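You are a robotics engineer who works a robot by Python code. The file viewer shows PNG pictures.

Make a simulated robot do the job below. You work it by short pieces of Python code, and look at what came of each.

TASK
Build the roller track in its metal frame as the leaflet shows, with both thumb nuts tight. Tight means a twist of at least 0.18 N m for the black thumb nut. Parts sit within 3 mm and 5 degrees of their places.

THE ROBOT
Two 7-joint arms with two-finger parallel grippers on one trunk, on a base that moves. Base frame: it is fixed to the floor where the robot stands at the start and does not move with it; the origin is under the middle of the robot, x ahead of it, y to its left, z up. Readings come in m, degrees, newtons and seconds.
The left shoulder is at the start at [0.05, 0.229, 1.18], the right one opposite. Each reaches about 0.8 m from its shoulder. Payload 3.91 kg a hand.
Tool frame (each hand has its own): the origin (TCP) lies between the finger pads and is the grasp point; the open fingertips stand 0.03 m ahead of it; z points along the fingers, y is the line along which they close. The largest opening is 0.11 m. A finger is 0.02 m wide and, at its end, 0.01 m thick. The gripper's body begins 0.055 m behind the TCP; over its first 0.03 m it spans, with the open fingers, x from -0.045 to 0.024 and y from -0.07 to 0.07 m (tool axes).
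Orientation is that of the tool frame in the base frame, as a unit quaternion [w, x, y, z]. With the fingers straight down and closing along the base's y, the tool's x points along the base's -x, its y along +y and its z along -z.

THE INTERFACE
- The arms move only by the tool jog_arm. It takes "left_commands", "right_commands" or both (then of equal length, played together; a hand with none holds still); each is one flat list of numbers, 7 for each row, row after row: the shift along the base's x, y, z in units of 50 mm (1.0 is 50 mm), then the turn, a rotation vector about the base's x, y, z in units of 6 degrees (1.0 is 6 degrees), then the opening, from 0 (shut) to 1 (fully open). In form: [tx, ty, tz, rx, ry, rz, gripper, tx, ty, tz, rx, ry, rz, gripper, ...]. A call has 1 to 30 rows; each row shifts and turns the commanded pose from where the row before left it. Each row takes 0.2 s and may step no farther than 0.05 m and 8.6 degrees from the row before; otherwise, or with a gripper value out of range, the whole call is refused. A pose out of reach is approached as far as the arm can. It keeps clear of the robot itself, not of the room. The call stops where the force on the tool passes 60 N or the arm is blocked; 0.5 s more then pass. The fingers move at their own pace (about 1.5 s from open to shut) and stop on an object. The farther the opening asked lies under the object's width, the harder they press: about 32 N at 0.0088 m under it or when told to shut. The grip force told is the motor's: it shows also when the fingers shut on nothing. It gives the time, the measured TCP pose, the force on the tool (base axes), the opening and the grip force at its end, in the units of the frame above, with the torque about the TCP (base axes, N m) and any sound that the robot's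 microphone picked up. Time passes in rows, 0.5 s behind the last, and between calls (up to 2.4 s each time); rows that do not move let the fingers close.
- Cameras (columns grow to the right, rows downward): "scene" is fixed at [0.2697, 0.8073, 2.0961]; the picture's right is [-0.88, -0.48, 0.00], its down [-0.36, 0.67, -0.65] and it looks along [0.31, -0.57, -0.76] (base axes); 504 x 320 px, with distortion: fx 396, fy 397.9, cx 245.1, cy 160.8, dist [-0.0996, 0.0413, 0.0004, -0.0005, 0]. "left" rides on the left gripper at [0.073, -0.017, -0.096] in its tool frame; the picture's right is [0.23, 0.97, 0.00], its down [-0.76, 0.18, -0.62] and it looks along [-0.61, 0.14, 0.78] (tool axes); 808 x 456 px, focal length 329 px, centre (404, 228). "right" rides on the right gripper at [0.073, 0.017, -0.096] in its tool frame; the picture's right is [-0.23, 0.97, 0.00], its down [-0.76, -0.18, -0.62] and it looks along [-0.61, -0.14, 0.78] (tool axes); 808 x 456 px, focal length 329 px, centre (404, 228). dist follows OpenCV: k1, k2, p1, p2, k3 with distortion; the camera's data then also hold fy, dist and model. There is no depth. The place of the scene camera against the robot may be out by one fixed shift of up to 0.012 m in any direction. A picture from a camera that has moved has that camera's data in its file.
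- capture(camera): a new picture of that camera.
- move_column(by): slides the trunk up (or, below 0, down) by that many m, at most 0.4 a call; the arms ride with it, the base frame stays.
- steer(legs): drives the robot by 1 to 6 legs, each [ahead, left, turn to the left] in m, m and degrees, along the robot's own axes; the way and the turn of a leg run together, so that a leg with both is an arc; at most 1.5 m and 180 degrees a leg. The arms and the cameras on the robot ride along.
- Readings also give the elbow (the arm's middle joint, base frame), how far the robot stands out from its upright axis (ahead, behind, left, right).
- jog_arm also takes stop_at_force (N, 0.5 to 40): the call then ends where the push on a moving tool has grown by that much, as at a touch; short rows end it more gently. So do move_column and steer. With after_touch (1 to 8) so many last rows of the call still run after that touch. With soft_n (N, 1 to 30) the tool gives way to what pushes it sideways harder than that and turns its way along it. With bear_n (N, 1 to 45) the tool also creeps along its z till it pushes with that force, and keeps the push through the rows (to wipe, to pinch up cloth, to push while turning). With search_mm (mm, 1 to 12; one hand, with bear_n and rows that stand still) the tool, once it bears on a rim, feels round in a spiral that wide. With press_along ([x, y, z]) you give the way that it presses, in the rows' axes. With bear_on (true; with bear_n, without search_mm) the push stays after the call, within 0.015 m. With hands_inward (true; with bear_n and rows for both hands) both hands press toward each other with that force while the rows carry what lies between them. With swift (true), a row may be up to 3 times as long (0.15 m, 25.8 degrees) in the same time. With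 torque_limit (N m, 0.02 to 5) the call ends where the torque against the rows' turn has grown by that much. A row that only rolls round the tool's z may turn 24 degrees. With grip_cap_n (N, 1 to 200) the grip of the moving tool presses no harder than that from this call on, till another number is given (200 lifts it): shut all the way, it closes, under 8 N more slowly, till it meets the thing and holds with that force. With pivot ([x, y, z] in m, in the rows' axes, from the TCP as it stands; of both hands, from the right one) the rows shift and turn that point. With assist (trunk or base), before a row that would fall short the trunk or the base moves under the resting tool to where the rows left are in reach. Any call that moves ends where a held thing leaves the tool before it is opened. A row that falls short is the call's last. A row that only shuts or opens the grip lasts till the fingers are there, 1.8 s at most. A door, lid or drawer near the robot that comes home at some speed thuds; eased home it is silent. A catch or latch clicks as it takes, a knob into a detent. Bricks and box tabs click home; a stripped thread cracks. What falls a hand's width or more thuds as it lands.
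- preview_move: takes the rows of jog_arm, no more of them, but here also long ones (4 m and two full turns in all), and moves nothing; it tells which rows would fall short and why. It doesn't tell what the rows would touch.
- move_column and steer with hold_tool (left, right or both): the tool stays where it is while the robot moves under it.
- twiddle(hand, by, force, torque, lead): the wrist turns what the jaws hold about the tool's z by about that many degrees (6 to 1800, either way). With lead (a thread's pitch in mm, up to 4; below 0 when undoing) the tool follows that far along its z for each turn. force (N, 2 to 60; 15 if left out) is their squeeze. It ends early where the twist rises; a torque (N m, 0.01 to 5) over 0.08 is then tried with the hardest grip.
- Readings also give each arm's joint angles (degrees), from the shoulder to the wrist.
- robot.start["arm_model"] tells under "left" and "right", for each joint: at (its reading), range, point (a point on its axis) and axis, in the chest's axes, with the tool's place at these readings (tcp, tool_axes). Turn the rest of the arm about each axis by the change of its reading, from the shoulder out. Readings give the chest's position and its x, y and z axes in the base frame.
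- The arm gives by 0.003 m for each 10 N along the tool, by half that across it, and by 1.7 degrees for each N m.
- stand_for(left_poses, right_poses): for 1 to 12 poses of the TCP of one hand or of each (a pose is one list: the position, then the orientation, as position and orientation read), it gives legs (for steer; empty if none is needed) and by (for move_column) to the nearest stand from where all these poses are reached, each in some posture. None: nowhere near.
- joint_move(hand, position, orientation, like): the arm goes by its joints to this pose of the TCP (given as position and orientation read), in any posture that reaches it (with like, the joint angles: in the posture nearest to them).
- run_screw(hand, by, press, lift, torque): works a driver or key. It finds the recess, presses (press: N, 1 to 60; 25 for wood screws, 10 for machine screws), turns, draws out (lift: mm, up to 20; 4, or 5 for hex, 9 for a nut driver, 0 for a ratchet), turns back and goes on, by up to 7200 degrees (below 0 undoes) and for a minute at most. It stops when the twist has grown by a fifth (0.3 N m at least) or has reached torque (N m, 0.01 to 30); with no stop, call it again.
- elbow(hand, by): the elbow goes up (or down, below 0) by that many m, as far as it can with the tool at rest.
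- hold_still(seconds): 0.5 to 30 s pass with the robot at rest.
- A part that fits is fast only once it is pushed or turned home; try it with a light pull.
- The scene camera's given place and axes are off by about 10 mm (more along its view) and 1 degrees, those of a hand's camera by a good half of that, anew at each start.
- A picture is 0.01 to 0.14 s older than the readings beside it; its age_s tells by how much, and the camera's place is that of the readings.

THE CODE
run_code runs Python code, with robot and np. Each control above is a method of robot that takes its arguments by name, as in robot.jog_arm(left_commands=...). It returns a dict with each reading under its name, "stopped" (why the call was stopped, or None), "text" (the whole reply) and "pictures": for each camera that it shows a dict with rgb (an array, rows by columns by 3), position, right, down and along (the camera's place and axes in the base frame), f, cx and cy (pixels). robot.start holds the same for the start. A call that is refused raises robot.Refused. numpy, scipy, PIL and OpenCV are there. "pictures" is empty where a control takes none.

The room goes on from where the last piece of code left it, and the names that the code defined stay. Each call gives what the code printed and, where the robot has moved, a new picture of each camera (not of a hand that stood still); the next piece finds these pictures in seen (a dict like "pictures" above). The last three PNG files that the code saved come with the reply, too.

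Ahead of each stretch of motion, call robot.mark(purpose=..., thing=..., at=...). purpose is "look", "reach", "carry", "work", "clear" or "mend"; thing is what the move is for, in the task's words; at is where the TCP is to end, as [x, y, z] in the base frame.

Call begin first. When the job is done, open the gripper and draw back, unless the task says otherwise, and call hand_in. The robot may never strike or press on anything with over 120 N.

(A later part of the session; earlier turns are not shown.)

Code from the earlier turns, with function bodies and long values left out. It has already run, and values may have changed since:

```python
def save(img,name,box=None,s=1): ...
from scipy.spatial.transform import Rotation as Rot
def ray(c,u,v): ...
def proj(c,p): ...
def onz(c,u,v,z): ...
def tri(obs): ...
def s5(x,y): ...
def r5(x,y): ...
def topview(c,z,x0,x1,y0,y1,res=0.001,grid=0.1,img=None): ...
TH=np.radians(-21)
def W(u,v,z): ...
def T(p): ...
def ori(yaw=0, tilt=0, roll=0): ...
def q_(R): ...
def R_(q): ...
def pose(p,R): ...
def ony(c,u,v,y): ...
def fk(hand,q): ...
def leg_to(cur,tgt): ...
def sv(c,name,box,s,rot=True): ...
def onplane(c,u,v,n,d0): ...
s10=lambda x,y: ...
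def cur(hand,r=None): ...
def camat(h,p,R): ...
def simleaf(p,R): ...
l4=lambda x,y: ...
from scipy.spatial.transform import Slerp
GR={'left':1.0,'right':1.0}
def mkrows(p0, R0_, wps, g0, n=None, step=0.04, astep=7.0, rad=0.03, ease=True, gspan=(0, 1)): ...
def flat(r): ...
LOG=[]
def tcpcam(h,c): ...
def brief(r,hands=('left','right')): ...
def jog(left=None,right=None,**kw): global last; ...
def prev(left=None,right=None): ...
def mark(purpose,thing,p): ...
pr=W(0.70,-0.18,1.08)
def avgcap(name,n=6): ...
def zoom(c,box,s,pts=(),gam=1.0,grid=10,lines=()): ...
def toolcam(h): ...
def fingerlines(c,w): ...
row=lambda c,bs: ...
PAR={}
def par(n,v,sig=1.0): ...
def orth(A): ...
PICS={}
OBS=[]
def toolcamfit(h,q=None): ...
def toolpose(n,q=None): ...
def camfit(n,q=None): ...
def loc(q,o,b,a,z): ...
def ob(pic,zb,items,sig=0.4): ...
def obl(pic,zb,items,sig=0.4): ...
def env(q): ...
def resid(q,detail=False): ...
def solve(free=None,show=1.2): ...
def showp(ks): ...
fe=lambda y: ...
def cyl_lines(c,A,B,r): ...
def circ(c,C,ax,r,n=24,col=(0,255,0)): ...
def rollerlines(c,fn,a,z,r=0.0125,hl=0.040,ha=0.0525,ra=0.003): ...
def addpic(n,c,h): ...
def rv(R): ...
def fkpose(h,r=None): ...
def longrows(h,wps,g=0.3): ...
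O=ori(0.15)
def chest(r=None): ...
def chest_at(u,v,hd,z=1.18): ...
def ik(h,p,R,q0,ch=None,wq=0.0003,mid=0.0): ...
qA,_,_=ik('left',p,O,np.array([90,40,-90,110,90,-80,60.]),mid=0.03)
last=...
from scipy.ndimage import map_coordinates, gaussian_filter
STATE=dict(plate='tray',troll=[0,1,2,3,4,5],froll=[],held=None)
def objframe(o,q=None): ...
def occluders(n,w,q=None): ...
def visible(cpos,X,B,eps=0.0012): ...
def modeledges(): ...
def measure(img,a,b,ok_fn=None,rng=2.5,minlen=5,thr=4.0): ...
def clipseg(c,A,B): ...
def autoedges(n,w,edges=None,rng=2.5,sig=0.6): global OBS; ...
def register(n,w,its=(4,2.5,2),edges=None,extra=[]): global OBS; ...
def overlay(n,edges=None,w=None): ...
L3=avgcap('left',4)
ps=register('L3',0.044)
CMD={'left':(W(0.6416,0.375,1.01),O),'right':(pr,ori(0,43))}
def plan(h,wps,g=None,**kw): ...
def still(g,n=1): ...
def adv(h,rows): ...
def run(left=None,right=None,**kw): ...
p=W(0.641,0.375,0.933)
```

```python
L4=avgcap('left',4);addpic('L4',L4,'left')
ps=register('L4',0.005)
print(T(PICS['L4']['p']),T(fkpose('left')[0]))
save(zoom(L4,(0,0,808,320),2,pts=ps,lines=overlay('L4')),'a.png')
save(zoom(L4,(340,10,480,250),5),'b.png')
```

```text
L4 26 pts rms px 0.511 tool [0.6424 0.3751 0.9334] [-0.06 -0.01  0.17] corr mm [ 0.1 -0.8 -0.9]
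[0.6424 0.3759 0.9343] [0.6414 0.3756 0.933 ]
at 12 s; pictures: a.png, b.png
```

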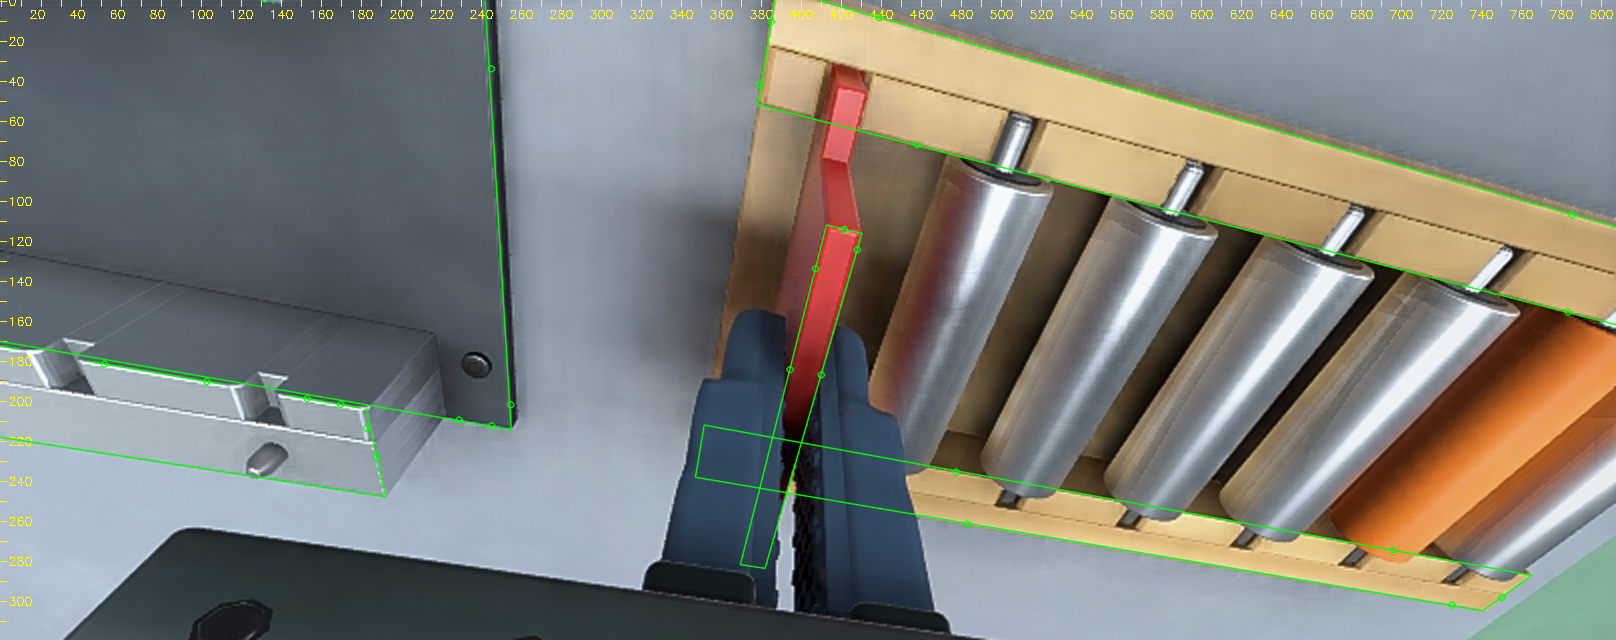

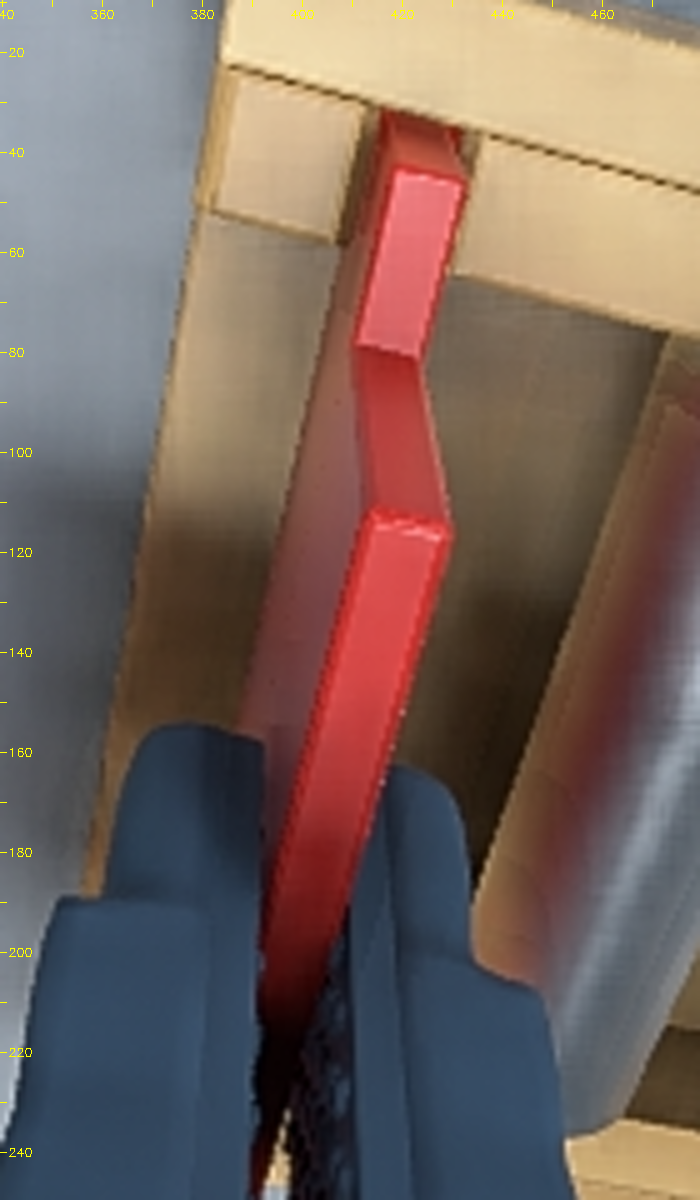

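```python
p=W(0.6419,0.0062,0.980)
mark('carry','red end plate',p)
r=run(left=plan('left',[(W(0.641,0.375,1.008),O),(W(0.6419,0.0062,1.008),O),(p,O)],rad=0.035))
STATE['plate']=None;STATE['held']=[([-0.053,-0.004,-0.002],[0.053,0.004,0.075])]
L5=avgcap('left',4);addpic('L5',L5,'left')
ps=register('L5',0.005)
print(T(PICS['L5']['p']),T(fkpose('left')[0]))
save(zoom(L5,(200,0,808,320),2.6,pts=ps,lines=overlay('L5')),'a.png')
```

```text
t 15.6 stopped: None
left uvz [0.6425 0.0063 0.9804] rotvec(table) [0.1 0.1 0.1] F [ 0.2  0.6 -1.5] M [0.02 0.01 0.03] w 0.005 g 32.1 q [92.2, -10.5, -94.4, 73.1, 93.5, -86.1, 83.6]
["left joints allow a turn about the tool's z of: [250.0, -90.0]"]
left read-cmd mm [0.6 0.1 0.4]
L5 41 pts rms px 0.685 tool [0.643  0.0065 0.9801] [0.2  0.02 0.25] corr mm [-0.1  0.3  1. ]
[0.6431 0.0062 0.9791] [0.6439 0.0058 0.9805]
at 16 s; pictures: scene, left, a.png
```

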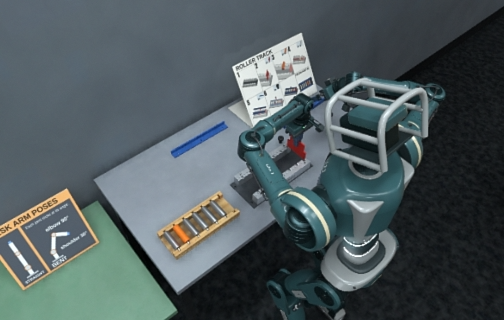

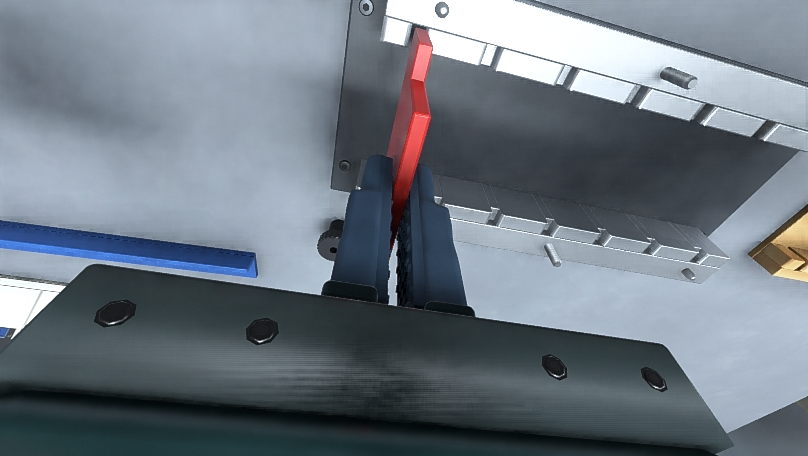

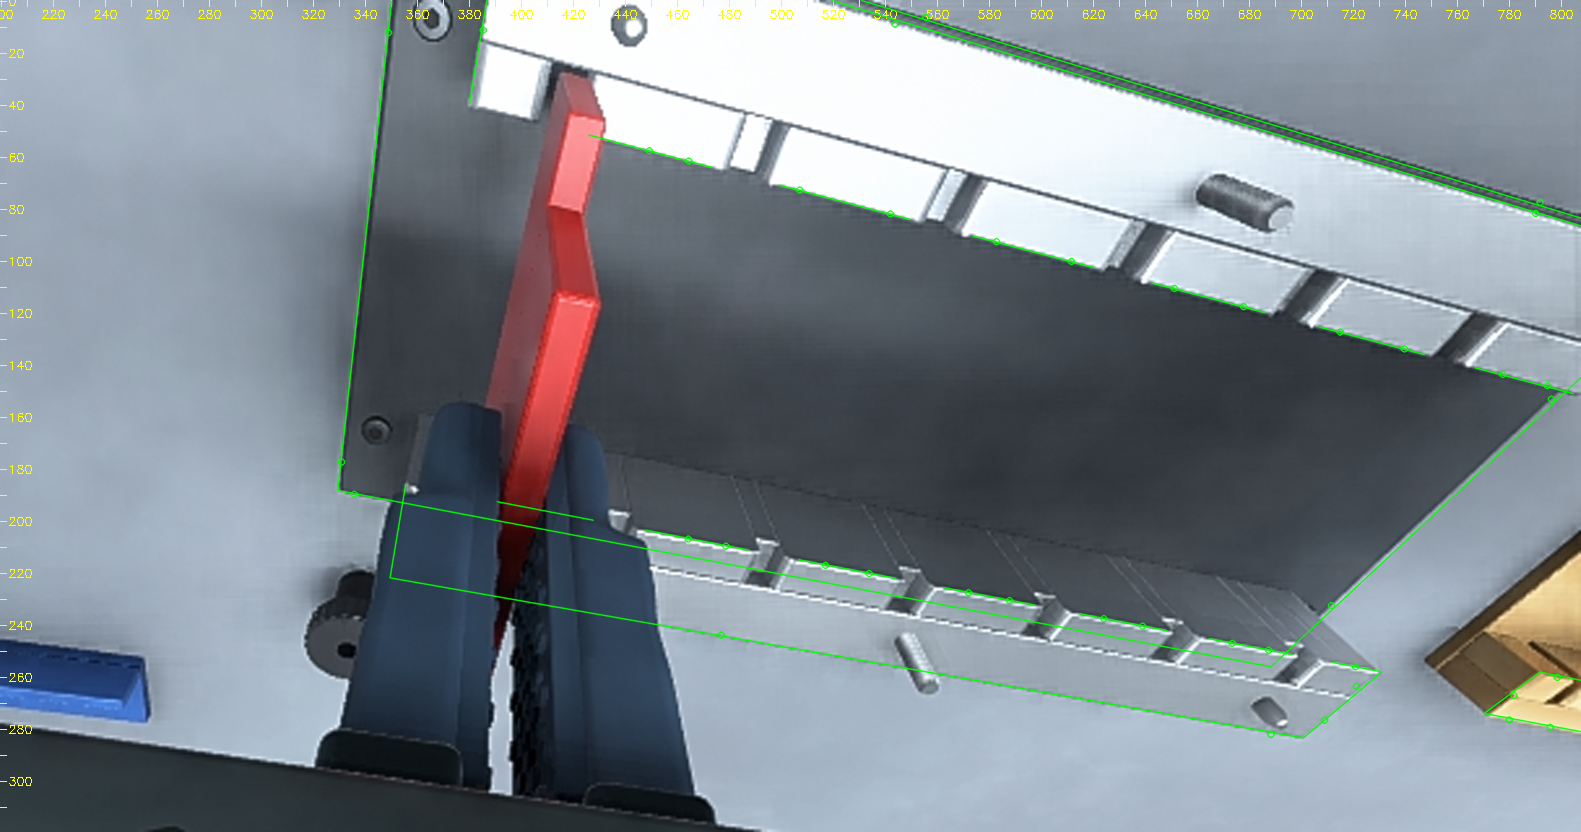

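```python
p=W(0.6421,0.0059,0.930)
mark('carry','red end plate',W(0.6421,0.0059,0.934))
r=run(left=plan('left',[(p,O)],n=10,ease=False),stop_at_force=6)
```

```text
t 18.3 stopped: stopped in row 10 (left hand): the force on the tool changed by as much as was asked; the commanded pose now lies on the row's line, as far along as the tool got
left uvz [0.6434 0.0063 0.9341] rotvec(table) [0.1 0.1 0.1] F [-0.6  0.3  0.8] M [ 0.01 -0.04  0.02] w 0.005 g 32.6 q [87.0, -11.1, -98.3, 71.8, 89.7, -81.8, 83.3]
["left joints allow a turn about the tool's z of: [250.0, -90.0]", "stopped in row 10 (left hand): the force on the tool changed by as much as was asked; the commanded pose now lies on the row's line, as far along as the tool got"]
CMD reset
at 18 s; pictures: scene, left
```

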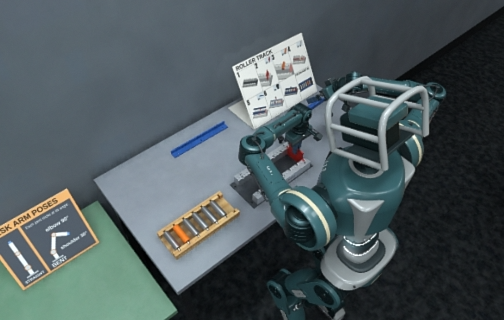

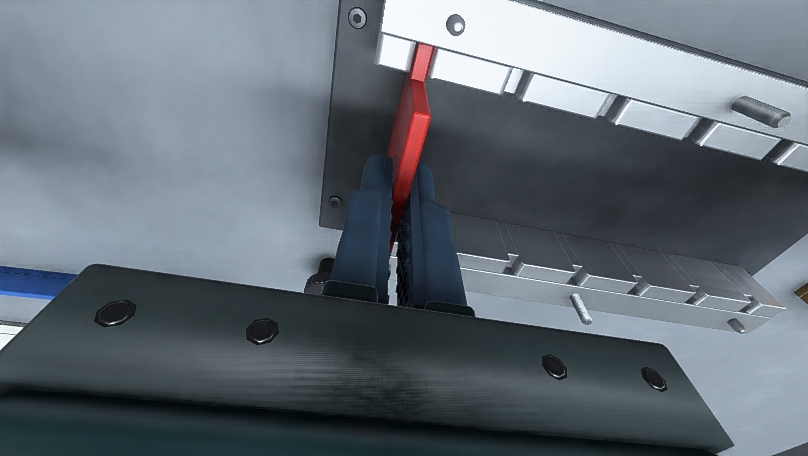

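```python
L6=avgcap('left',4);addpic('L6',L6,'left');ps=register('L6',0.005)
def run(left=None,right=None,**kw):
    r=jog(left,right,**kw)
    for h,x in (('left',left),('right',right)):
        if x is None: continue
        if kw.get('bear_n') or kw.get('soft_n'): CMD[h]=cur(h);print('CMD reset')
        elif r['stopped']:
            p0,Ra=CMD[h];adv(h,x);p1,Rb=CMD[h];d=p1-p0
            if np.linalg.norm(d)>1e-5:
                t=np.clip((cur(h)[0]-p0)@d/(d@d),0,1);CMD[h]=(p0+d*t,Slerp([0,1],Rot.concatenate([Ra,Rb]))(t))
            else: CMD[h]=(p0,cur(h)[1])
            print('CMD on line',T(CMD[h][0]))
        else: adv(h,x);print(h,'read-cmd mm',(T(cur(h)[0]-CMD[h][0])*1000).round(1))
    return r
CMD['left']=(W(0.6421,0.0059,0.934),O)
GO=0.286
def trayuv(k): return T(env(PAR)['Tr'](0,PAR['a0']+k*PAR['pn'],0))[:2]
def frameuv(k): return T(env(PAR)['F'](0,PAR['a0']+k*PAR['pn'],0))[:2]
print([trayuv(k) for k in range(6)],[frameuv(k) for k in range(6)])
mark('clear','red end plate',W(0.6421,0.0059,0.934))
r=run(left=still(GO))
u,v=trayuv(4);p=W(u-0.001,v,0.935)
mark('reach','orange roller',p)
r=run(left=plan('left',[(W(0.6421,0.0059,0.995),O),(W(u-0.001,v,0.975),O),(p,O)],step=0.045,rad=0.03))
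STATE['plate']='frame';STATE['held']=None
L7=avgcap('left',4);addpic('L7',L7,'left');ps=register('L7',0.0315)
ls=overlay('L7');c=camfit('L7')
for k in range(6): ls+=rollerlines(c,env(PAR)['Tr'],PAR['a0']+PAR['pn']*k,0.8775)
save(zoom(L7,(0,0,608,320),2.6,pts=ps,lines=ls),'a.png')
```

```text
L6 33 pts rms px 0.677 tool [0.6431 0.0061 0.9332] [0.3  0.01 0.22] corr mm [1.  0.6 0.6]
[array([0.6417, 0.4127]), array([0.6415, 0.4546]), array([0.6414, 0.4966]), array([0.6413, 0.5385]), array([0.6412, 0.5804]), array([0.6411, 0.6224])] [array([0.6424, 0.0437]), array([0.6423, 0.0857]), array([0.6421, 0.1276]), array([0.642 , 0.1695]), array([0.6419, 0.2115]), array([0.6418, 0.2534])]
t 19.1 stopped: None
left uvz [0.6434 0.0063 0.934 ] rotvec(table) [0.1 0.1 0.1] F [ 0.5 -0.5  0.1] M [0.01 0.01 0.02] w 0.031 g 0.1 q [87.0, -11.1, -98.3, 71.8, 89.6, -81.8, 83.3]
["left joints allow a turn about the tool's z of: [250.0, -90.0]"]
left read-cmd mm [1.3 0.4 0. ]
t 23.2 stopped: None
left uvz [0.6403 0.5806 0.9341] rotvec(table) [0.1 0.1 0.1] F [ 0.1 -0.7 -0.2] M [ 0.02  0.04 -0.01] w 0.031 g 0.0 q [87.6, 80.0, -98.7, 102.9, 87.1, -79.5, 23.4]
["left joints allow a turn about the tool's z of: [190.0, -140.0]"]
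left read-cmd mm [ 0.1  0.2 -0.9]
L7 10 pts rms px 0.433 tool [0.6408 0.5807 0.9337] [0.04 0.11 0.08] corr mm [-1.  -0.8 -0.3]
at 23 s; pictures: scene, left, a.png
```

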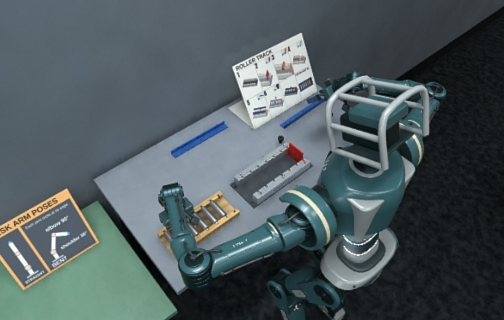

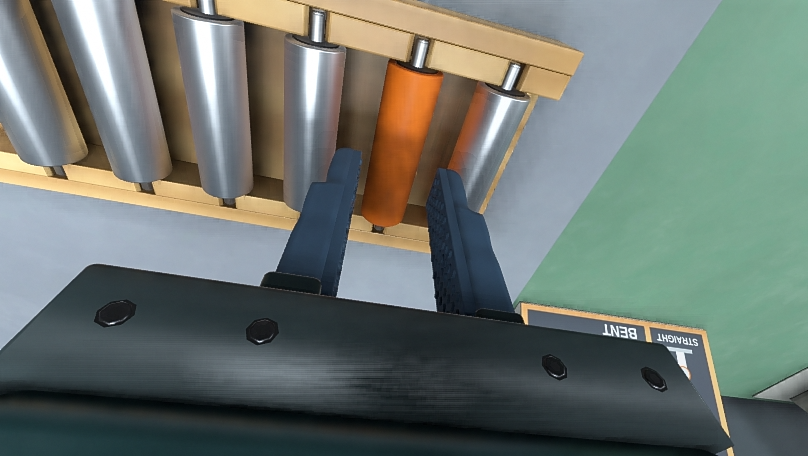

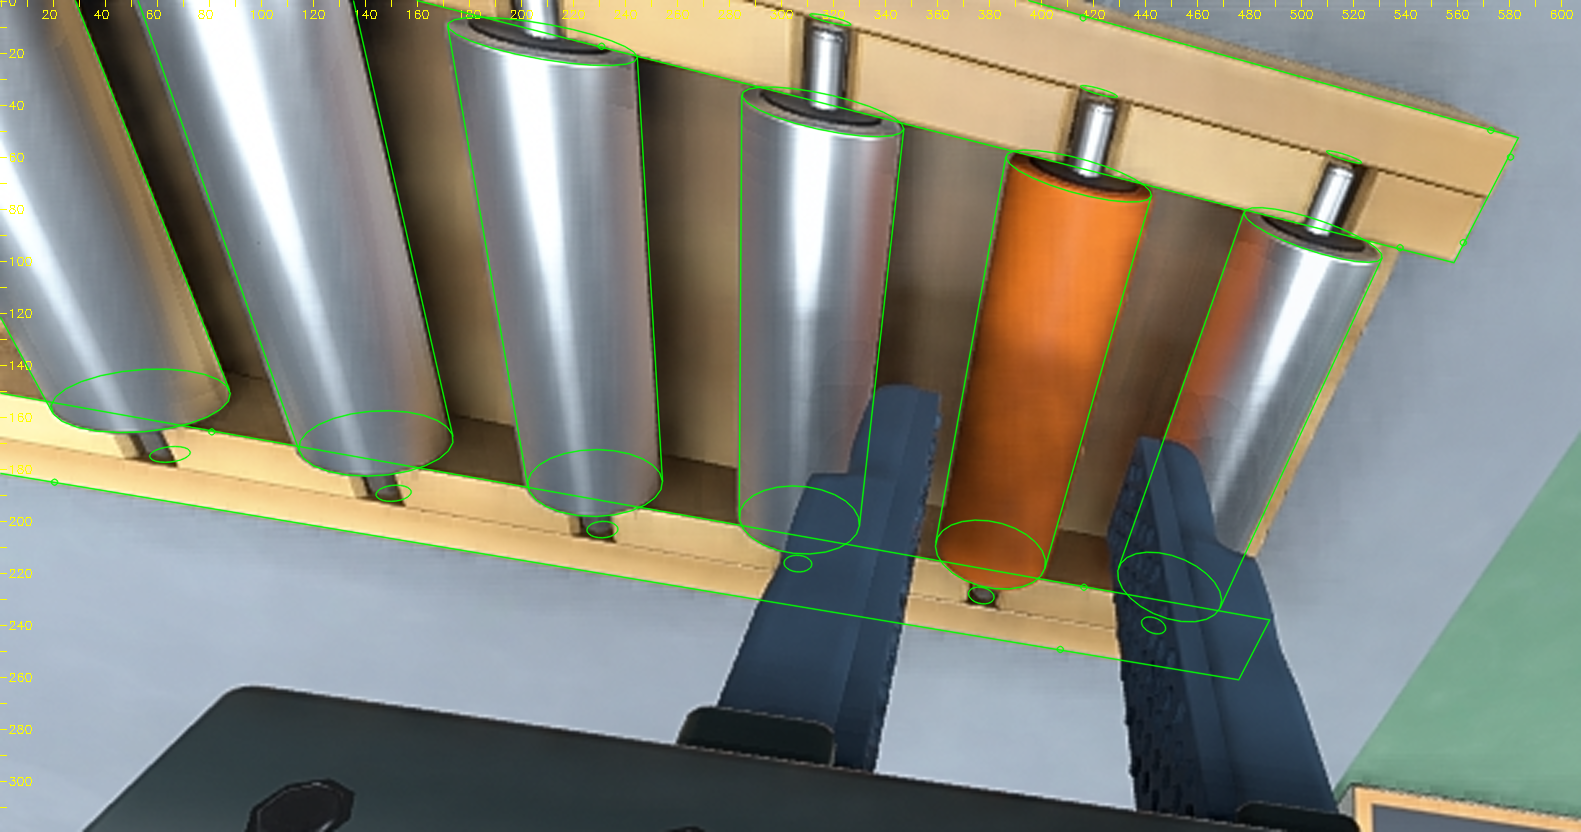

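```python
u,v=trayuv(4);p=W(u-0.0007,v,0.899)
mark('reach','orange roller',p)
r=run(left=np.vstack([plan('left',[(p,O)],n=4),still(0.1)]))
```

```text
t 24.9 stopped: None
left uvz [0.6406 0.5815 0.8988] rotvec(table) [0.1 0.1 0.1] F [0.3 0.7 0.1] M [-0.01  0.03  0.  ] w 0.0238 g 32.0 q [84.1, 78.7, -99.8, 101.4, 85.7, -75.1, 23.6]
["left joints allow a turn about the tool's z of: [190.0, -140.0]"]
left read-cmd mm [ 0.1  1.1 -0.2]
at 25 s; pictures: scene, left
```

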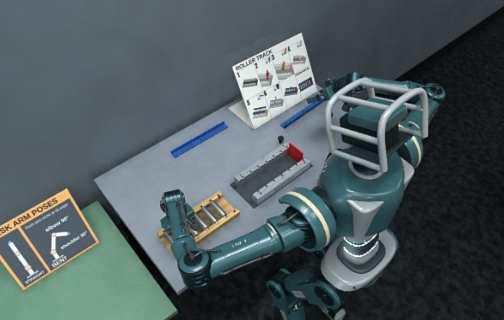

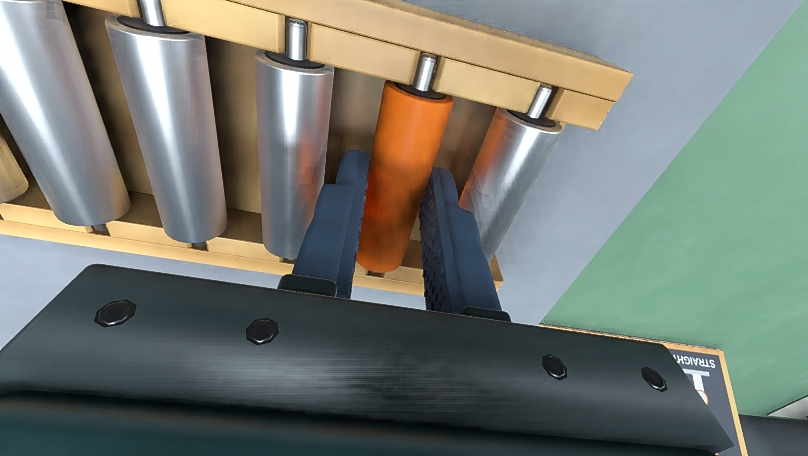

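```python
L8=avgcap('left',4);addpic('L8',L8,'left');ps=register('L8',0.024)
def heldroller(n):
    p,M=toolpose(n);u,v=trayuv(HK);return M.T@(W(u,v,0.8775)-p)
HK=4;HR=heldroller('L8');print('roller in tool',HR)
u0,v0,_=T(CMD['left'][0]);u,v=frameuv(1);p=W(u-0.001,v-0.0002,0.933)
mark('carry','orange roller',p)
r=run(left=plan('left',[(W(u0,v0,0.965),O),(W(u-0.001,v-0.0002,0.965),O),(p,O)],step=0.045,rad=0.03))
STATE['troll'].remove(4);STATE['held']=[([-0.054,-0.014,0.007],[0.054,0.014,0.035])]
def check(n,k,w=0.024,box=(200,0,700,300)):
    c=avgcap('left',4);addpic(n,c,'left');ps=register(n,w)
    pt,M=toolpose(n);cf=camfit(n);ctr=pt+M@HR;ax=M[:,0]
    print('roller centre',T(ctr),'target',frameuv(k),'err mm',((T(ctr)[:2]-frameuv(k))*1000).round(1),'axis',T(ax))
    fn=lambda b,a,z:ctr+b*ax
    save(zoom(c,box,3,pts=ps,lines=overlay(n)+rollerlines(cf,fn,0,0,ra=0.0025)),'a.png')
check('L9',1)
```

```text
L8 8 pts rms px 0.623 tool [0.6416 0.5804 0.8979] [ 0.11 -0.01  0.13] corr mm [ 1.  -0.   0.1]
roller in tool [0.0004 0.     0.0204]
t 28.7 stopped: None
left uvz [0.6423 0.0852 0.9314] rotvec(table) [0.1 0.1 0.1] F [ 0.  -0.1 -0.1] M [0.04 0.01 0.01] w 0.0238 g 31.9 q [85.3, 4.5, -95.3, 89.2, 85.5, -84.3, 85.4]
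["left joints allow a turn about the tool's z of: [250.0, -100.0]"]
left read-cmd mm [ 1.  -0.2 -1.6]
L9 34 pts rms px 0.731 tool [0.6422 0.0858 0.9317] [0.03 0.06 0.2 ] corr mm [0.3 0.3 1. ]
roller centre [0.6419 0.0858 0.9113] target [0.6423 0.0857] err mm [-0.4  0.1] axis [-1.     -0.0034  0.001 ]
at 29 s; pictures: scene, left, a.png
```

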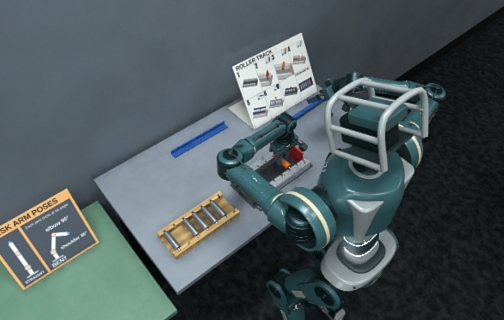

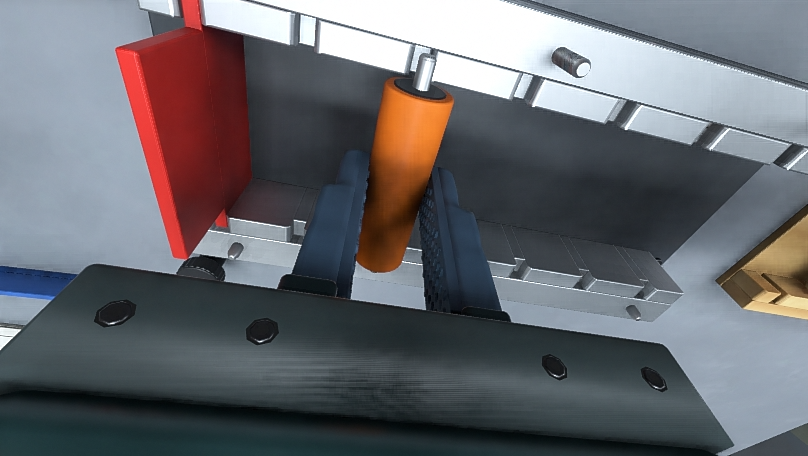

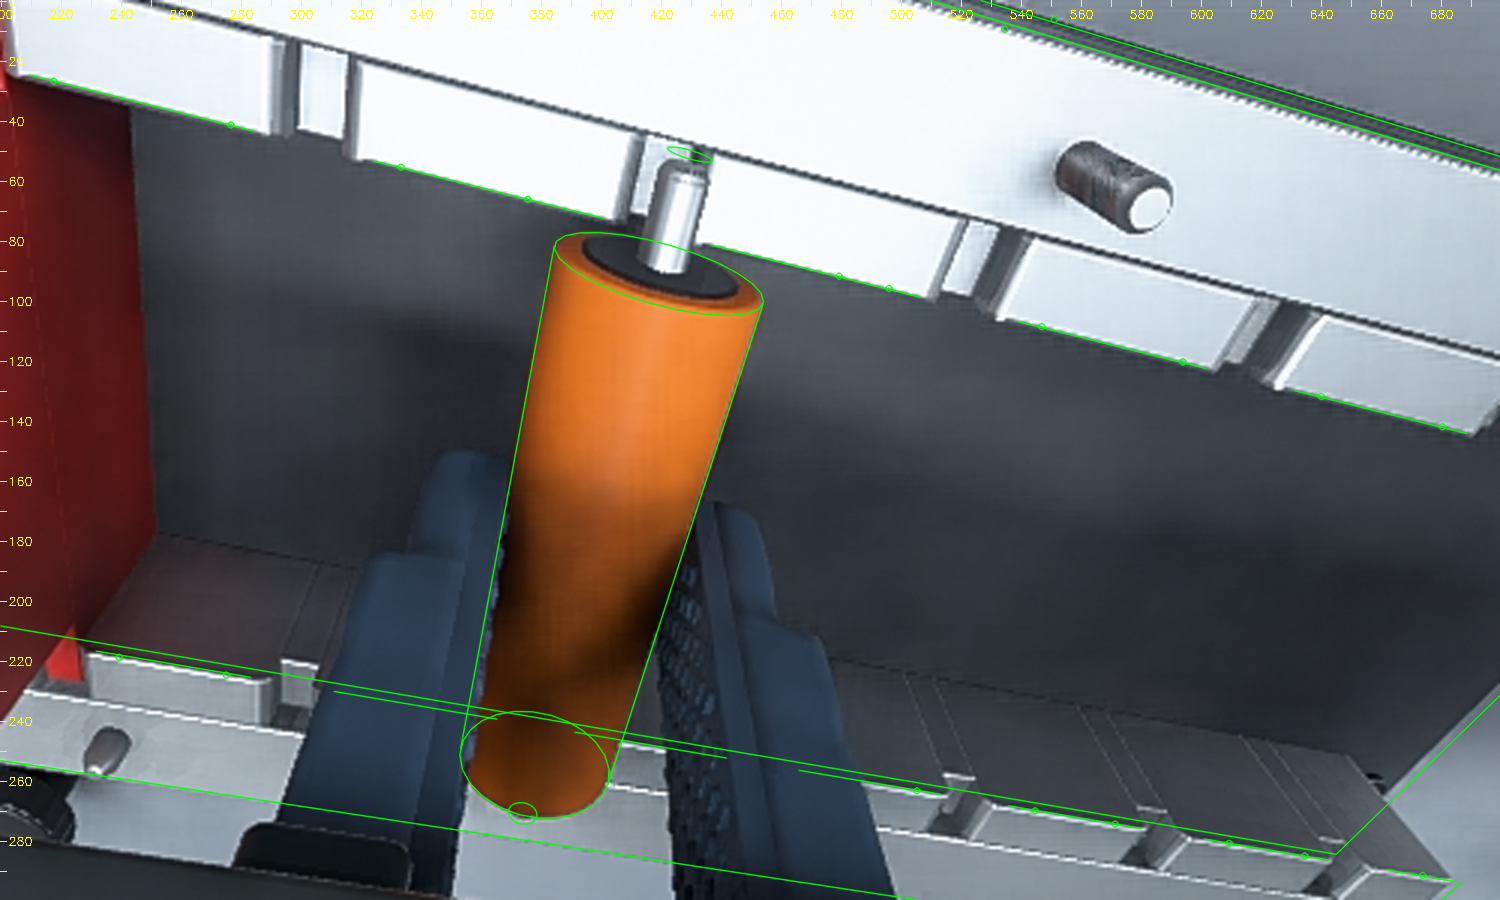

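```python
u,v=frameuv(1);p=W(u-0.0006,v-0.0003,0.912)
mark('carry','orange roller',W(u,v,0.916))
r=run(left=plan('left',[(p,O)],n=6,ease=False),stop_at_force=4)
check('L10',1)
```

```text
t 30.4 stopped: stopped in row 6 (left hand): the force on the tool changed by as much as was asked; the commanded pose now lies on the row's line, as far along as the tool got
left uvz [0.6425 0.0861 0.9193] rotvec(table) [0.2 0.2 0.1] F [0.4 0.4 0.2] M [0.04 0.01 0.02] w 0.0238 g 31.6 q [84.3, 4.2, -96.8, 88.5, 84.5, -82.7, 85.1]
["left joints allow a turn about the tool's z of: [250.0, -90.0]", "stopped in row 6 (left hand): the force on the tool changed by as much as was asked; the commanded pose now lies on the row's line, as far along as the tool got"]
CMD on line [0.6415 0.0854 0.9193]
L10 33 pts rms px 0.731 tool [0.6429 0.0884 0.9192] [0.08 0.21 0.19] corr mm [0.5 1.4 0.7]
roller centre [0.6425 0.0884 0.8988] target [0.6423 0.0857] err mm [0.2 2.7] axis [-1.     -0.0034  0.0036]
at 30 s; pictures: scene, left, a.png
```

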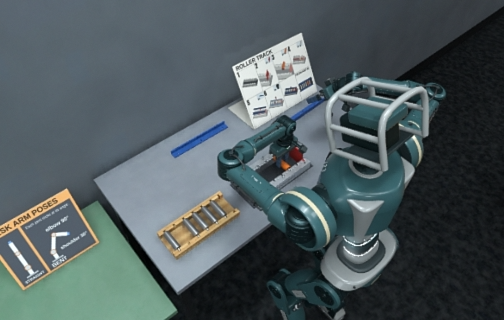

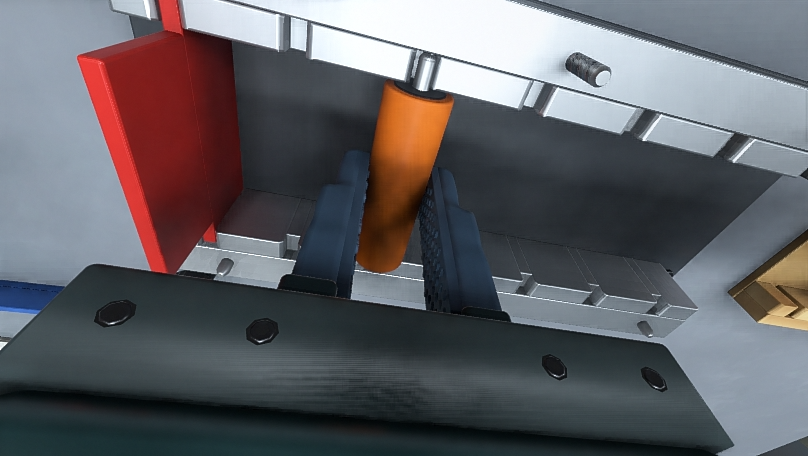

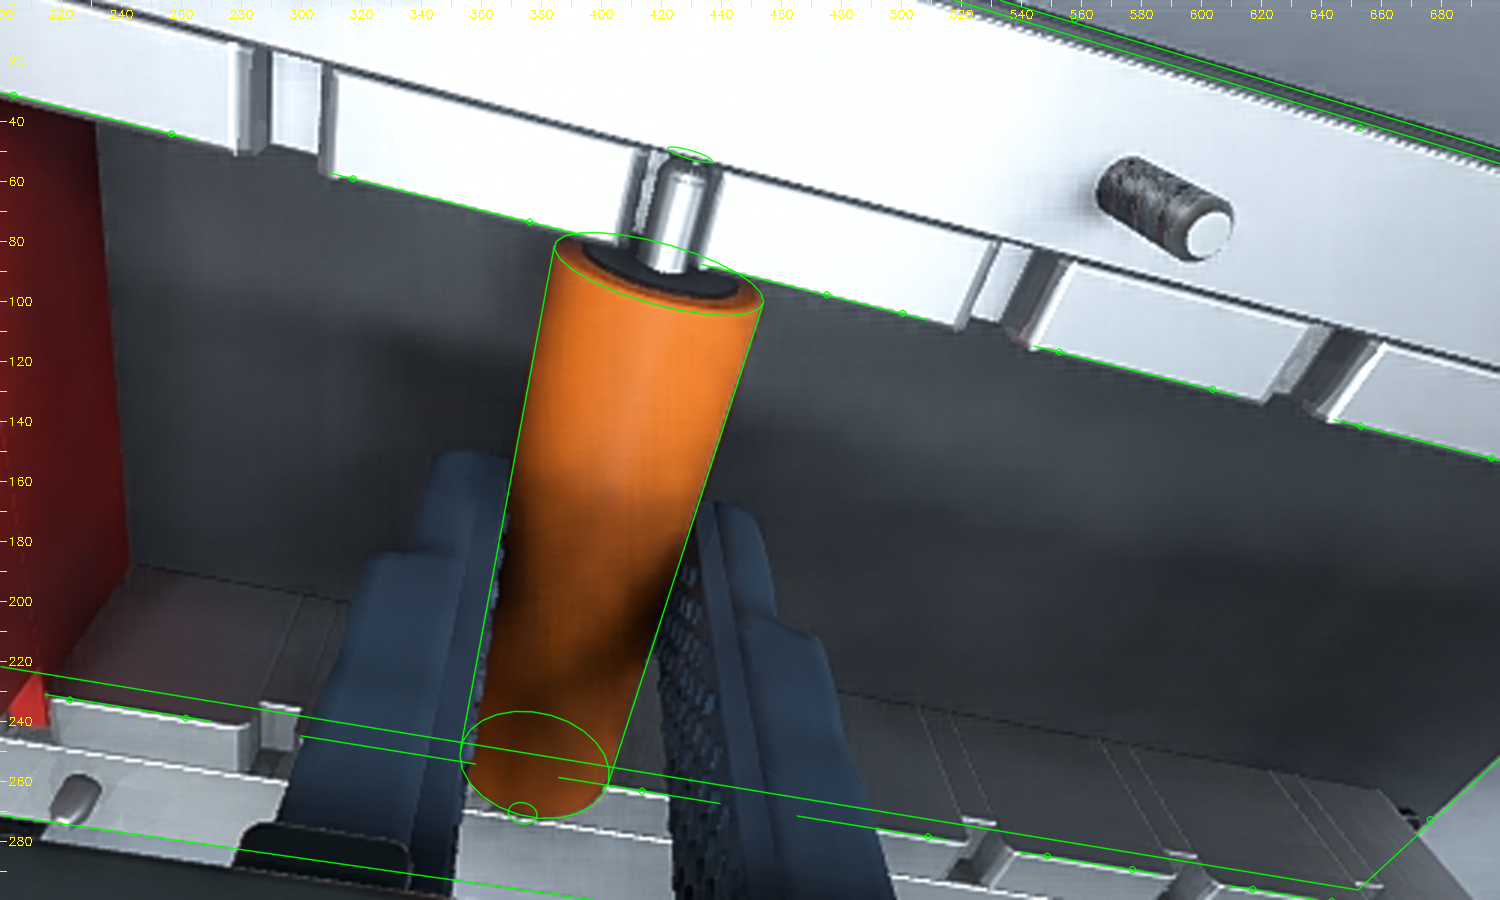

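```python
def rereg(n,extra=[]):
    global OBS
    import io,contextlib
    allo=OBS;OBS=[o for o in allo if o[0]==n]
    with contextlib.redirect_stdout(io.StringIO()) as f: solve([n+'_'+a+k for a in 'tr' for k in 'xyz']+extra)
    OBS=allo;p,M=toolpose(n);print(n,f.getvalue().strip(),'| tool',T(p),rv(Rot.from_matrix(M)))
OBS[:]=[o for o in OBS if not (o[0] in('L9','L10') and ('Lp' in o[3].co_filename))]
ob('L10',(200,0,3),[((1208,234),'F(-Bp,0,zstud)'),((237,154),'F(-Wi,a0-hn,zr)'),((338,177),'F(-Wi,a0+hn,zr)'),((951,328),'F(-Wi,a0+2*pn-hn,zr)'),((1040,351),'F(-Wi,a0+2*pn+hn,zr)'),((1259,402),'F(-Wi,a0+3*pn-hn,zr)'),((1336,423),'F(-Wi,a0+3*pn+hn,zr)'),((281,705),'F(Wi,a0,zn)'),((979,821),'F(Wi,a0+3*pn,zn)'),((1181,854),'F(Wi,a0+4*pn,zn)'),((1367,885),'F(Wi,a0+5*pn,zn)')],0.6)
ob('L9',(200,0,3),[((1149,208),'F(-Bp,0,zstud)'),((299,661),'F(Wi,a0,zn)'),((959,775),'F(Wi,a0+3*pn,zn)'),((1151,809),'F(Wi,a0+4*pn,zn)'),((1330,840),'F(Wi,a0+5*pn,zn)')],0.6)
rereg('L9');rereg('L10')
c=PICS['L10']['c']
save(np.hstack([zoom(c,(385,35,465,110),10),zoom(c,(140,0,220,75),10)]),'a.png')
save(zoom(c,(150,190,320,290),8),'b.png')
print(robot.hold_still(seconds=0.5)['left_ft_force'])
```

```text
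L9 rms px 0.629
   L9 [Tr(Wti,-Lt,ztr),Tr(Wt,-Lt,ztr)]  [-1.3]
   L9 [F(-Wo,-Lr,zr),F(-Wo,Lr,zr)]  [1.7]
   L9 F(Wi,a0+5*pn,zn) [ 1.3 -0.3] | tool [0.6422 0.0865 0.9318] [0.08 0.17 0.24]
L10 rms px 0.942
   L10 [F(Wi,Lr,zr),F(Wo,Lr,zr)]  [1.4]
   L10 [Tr(Wti,-Lt,ztr),Tr(Wt,-Lt,ztr)]  [-1.4]
   L10 F(-Wi,a0+hn,zr) [-2.3 -0.9]
   L10 F(-Wi,a0+2*pn-hn,zr) [2.3 0.3]
   L10 F(-Wi,a0+2*pn+hn,zr) [-2.7 -1.3]
   L10 F(-Wi,a0+3*pn-hn,zr) [1.4 0.7]
   L10 F(-Wi,a0+3*pn+hn,zr) [-2.  -0.8]
   L10 F(Wi,a0+5*pn,zn) [ 1.6 -0.4] | tool [0.6428 0.0862 0.9195] [0.16 0.34 0.27]
[-0.2, -2.8, -1.0]
at 31 s; pictures: scene, a.png, b.png
```

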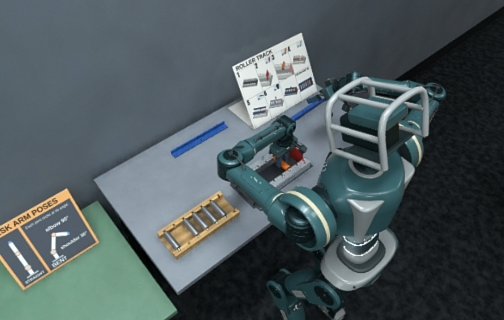

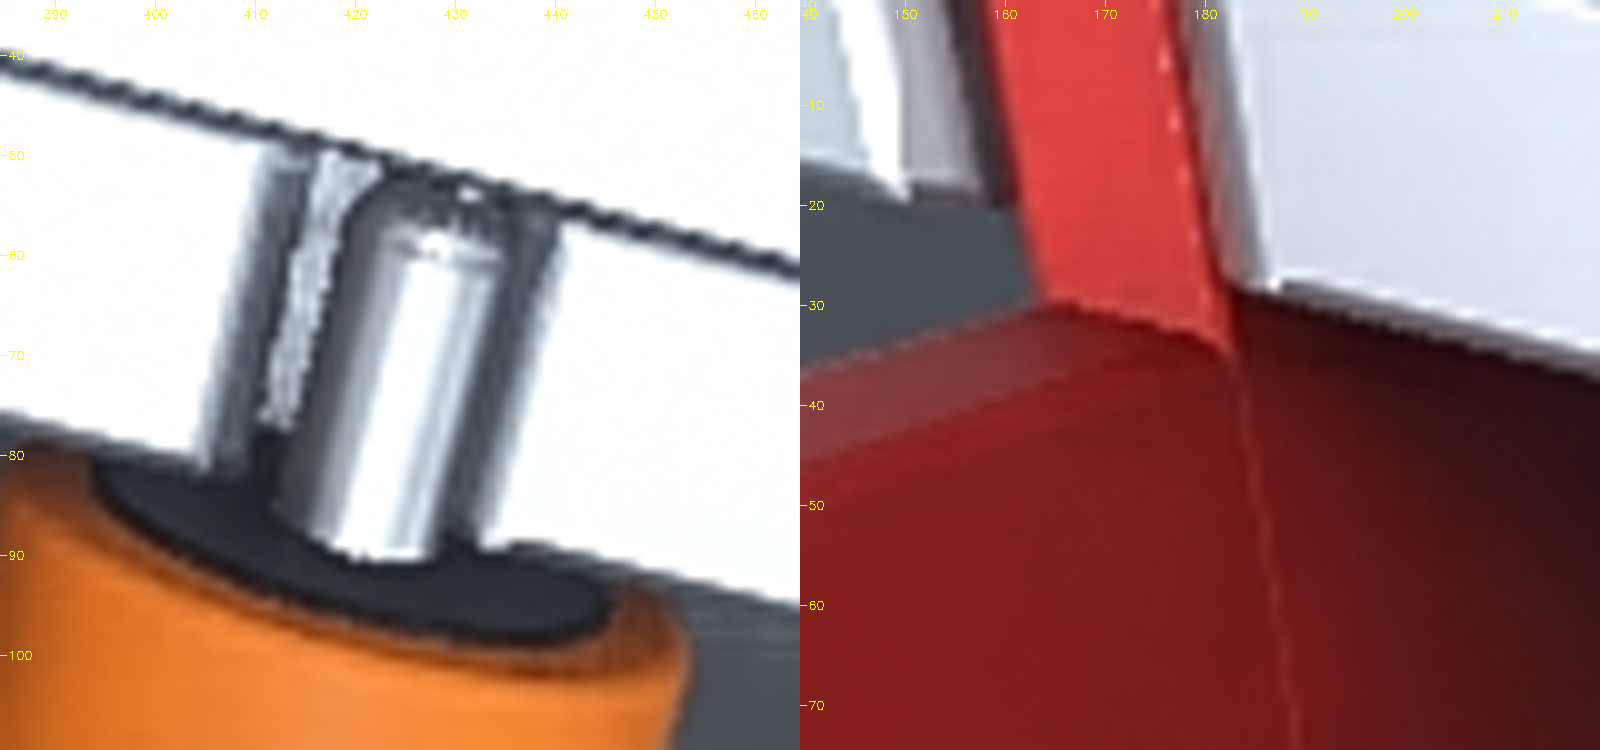

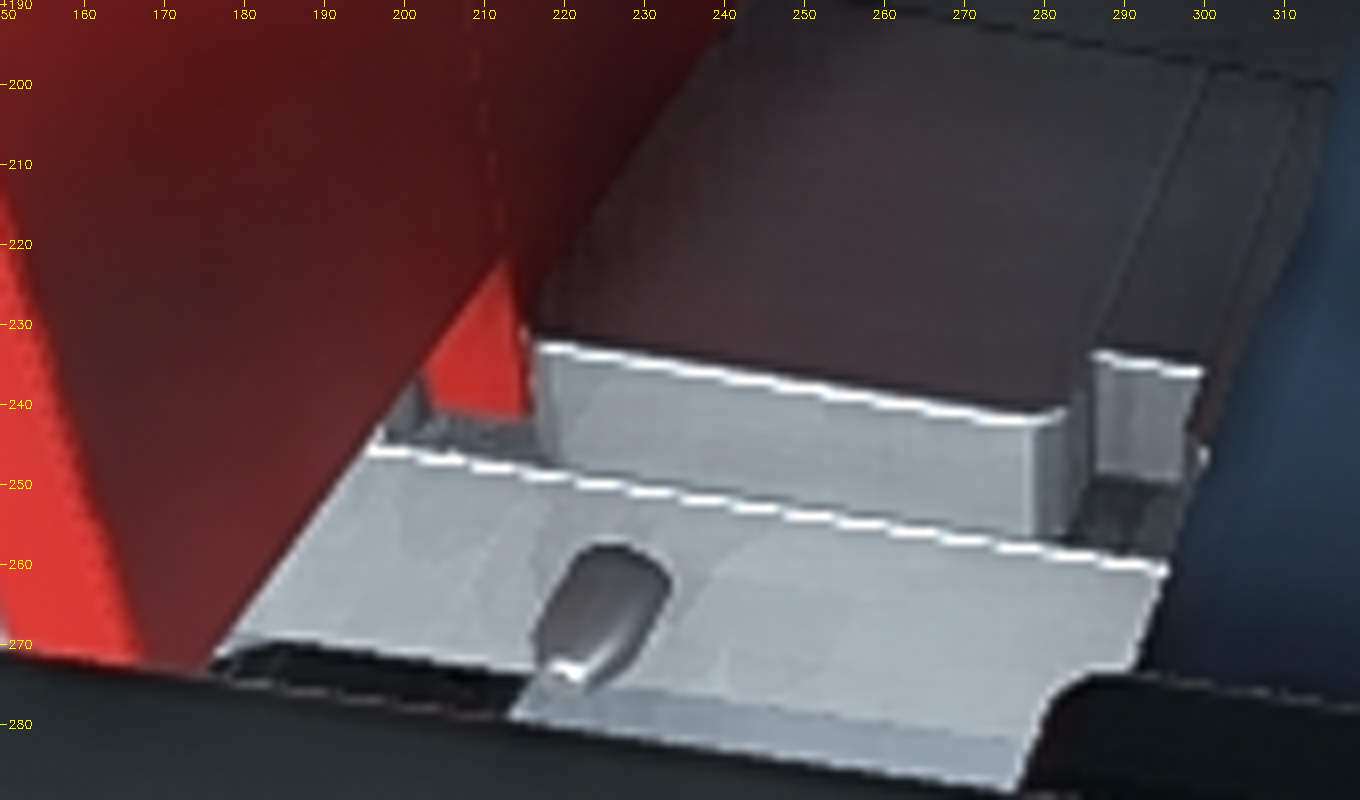

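```python
p=CMD['left'][0]+W(-0.0002,-0.0007,-0.004)
mark('carry','orange roller',p)
r=run(left=np.vstack([plan('left',[(p,O)],n=3,ease=False),still(GR['left'],2)]))
```

```text
t 31.9 stopped: None
left uvz [0.6417 0.0861 0.9164] rotvec(table) [-0.   0.2  0.3] F [-0.1 -0.3 -0.6] M [-0.03  0.02  0.04] w 0.0238 g 32.0 q [83.9, 4.2, -97.0, 88.3, 84.3, -82.5, 85.1]
["left joints allow a turn about the tool's z of: [250.0, -90.0]"]
left read-cmd mm [0.3 1.4 1.1]
at 32 s; pictures: scene, left
```

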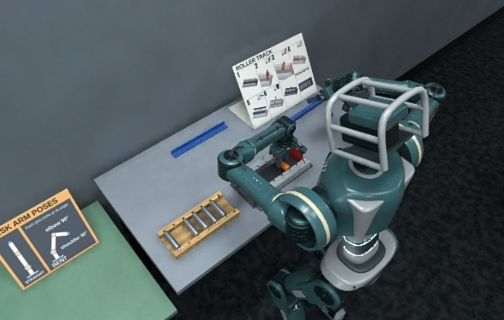

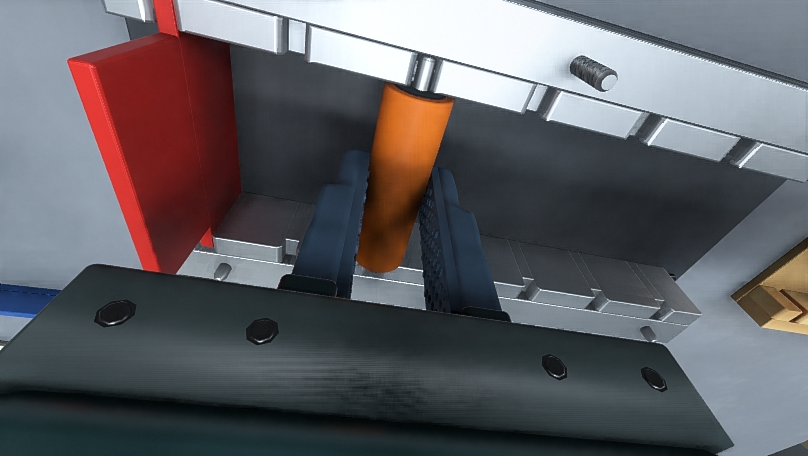

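```python
def release(thing):
    mark('clear',thing,CMD['left'][0]);return run(left=still(GO))
def pick(k):
    u0,v0,_=T(CMD['left'][0]);u,v=trayuv(k);u-=0.0008;p=W(u,v,0.899)
    mark('reach','steel roller',p)
    rows=np.vstack([plan('left',[(W(u0,v0,0.975),O),(W(u,v,0.97),O),(W(u,v,0.925),O)],step=0.045,rad=0.03)[:, :],])
    p1=CMD['left'][0]+rows[:,:3].sum(0)*0.05
    # keep flowing into the last, slower part
    r2=mkrows(p1,O,[(p,O)],(GO,GO),n=3,ease=False)
    r=run(left=np.vstack([rows,r2,still(0.1)]));STATE['troll'].remove(k);return r
def place(k):
    u0,v0,_=T(CMD['left'][0]);u,v=frameuv(k);u-=0.0009;v-=0.0008
    mark('carry','steel roller',W(u,v,0.9155))
    r=run(left=plan('left',[(W(u0,v0,0.965),O),(W(u,v,0.965),O),(W(u,v,0.929),O)],step=0.045,rad=0.03))
    r=run(left=plan('left',[(W(u,v,0.9153),O)],n=3,ease=False),stop_at_force=9);STATE['froll'].append(k);return r
release('orange roller');STATE['froll'].append(1)
r=pick(0)
```

```text
t 32.5 stopped: None
left uvz [0.6417 0.0862 0.9163] rotvec(table) [-0.   0.2  0.3] F [-0.8 -0.3 -0.3] M [ 0.   -0.01 -0.03] w 0.0315 g 0.1 q [83.9, 4.2, -97.0, 88.3, 84.3, -82.5, 85.1]
["left joints allow a turn about the tool's z of: [250.0, -90.0]"]
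left read-cmd mm [0.4 1.5 1. ]
t 36.4 stopped: None
left uvz [0.6425 0.4142 0.8992] rotvec(table) [-0.   0.2  0.2] F [-0.3 -0.9 -0.6] M [-0.02 -0.02  0.05] w 0.024 g 31.9 q [81.3, 60.9, -97.4, 113.4, 80.2, -78.1, 53.9]
["left joints allow a turn about the tool's z of: [220.0, -120.0]"]
left read-cmd mm [1.7 1.5 0.2]
at 36 s; pictures: scene, left
```

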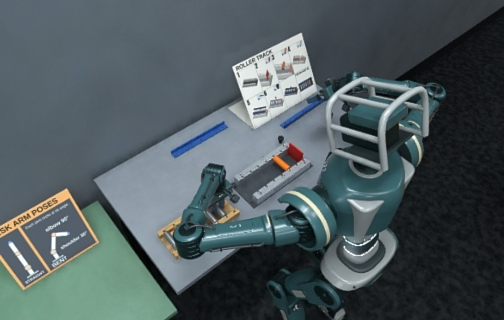

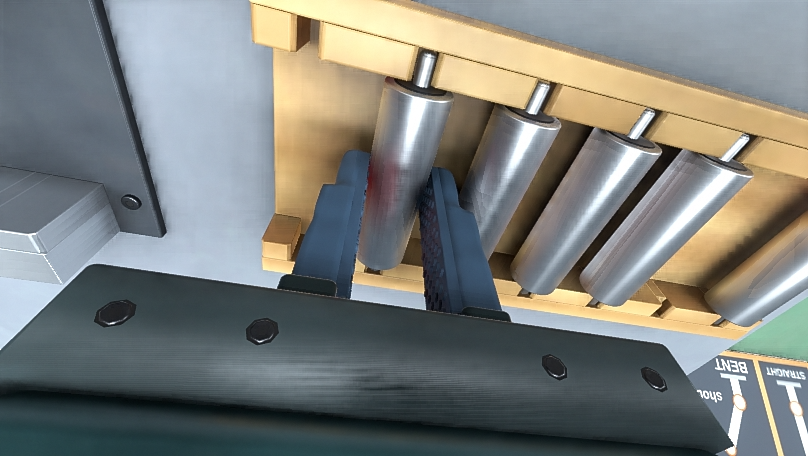

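```python
L11=avgcap('left',4);addpic('L11',L11,'left');ps=register('L11',0.024)
print('cmd',T(CMD['left'][0]),'cam',T(PICS['L11']['p']),'fk',T(fkpose('left')[0]))
HK=0;print(heldroller('L11'))
ls=overlay('L11');c=camfit('L11')
for k in range(4): ls+=rollerlines(c,env(PAR)['Tr'],PAR['a0']+PAR['pn']*k,0.8775)
save(zoom(L11,(100,0,760,320),2.4,pts=ps,lines=ls),'a.png')
```

```text
L11 12 pts rms px 0.611 tool [0.6429 0.4136 0.8996] [-0.43  0.11  0.11] corr mm [-1.3 -0.5  0.3]
cmd [0.6409 0.4127 0.899 ] cam [0.6441 0.4141 0.8993] fk [0.6413 0.4139 0.8991]
[ 0.0012 -0.0007  0.0221]
at 36 s; pictures: a.png
```

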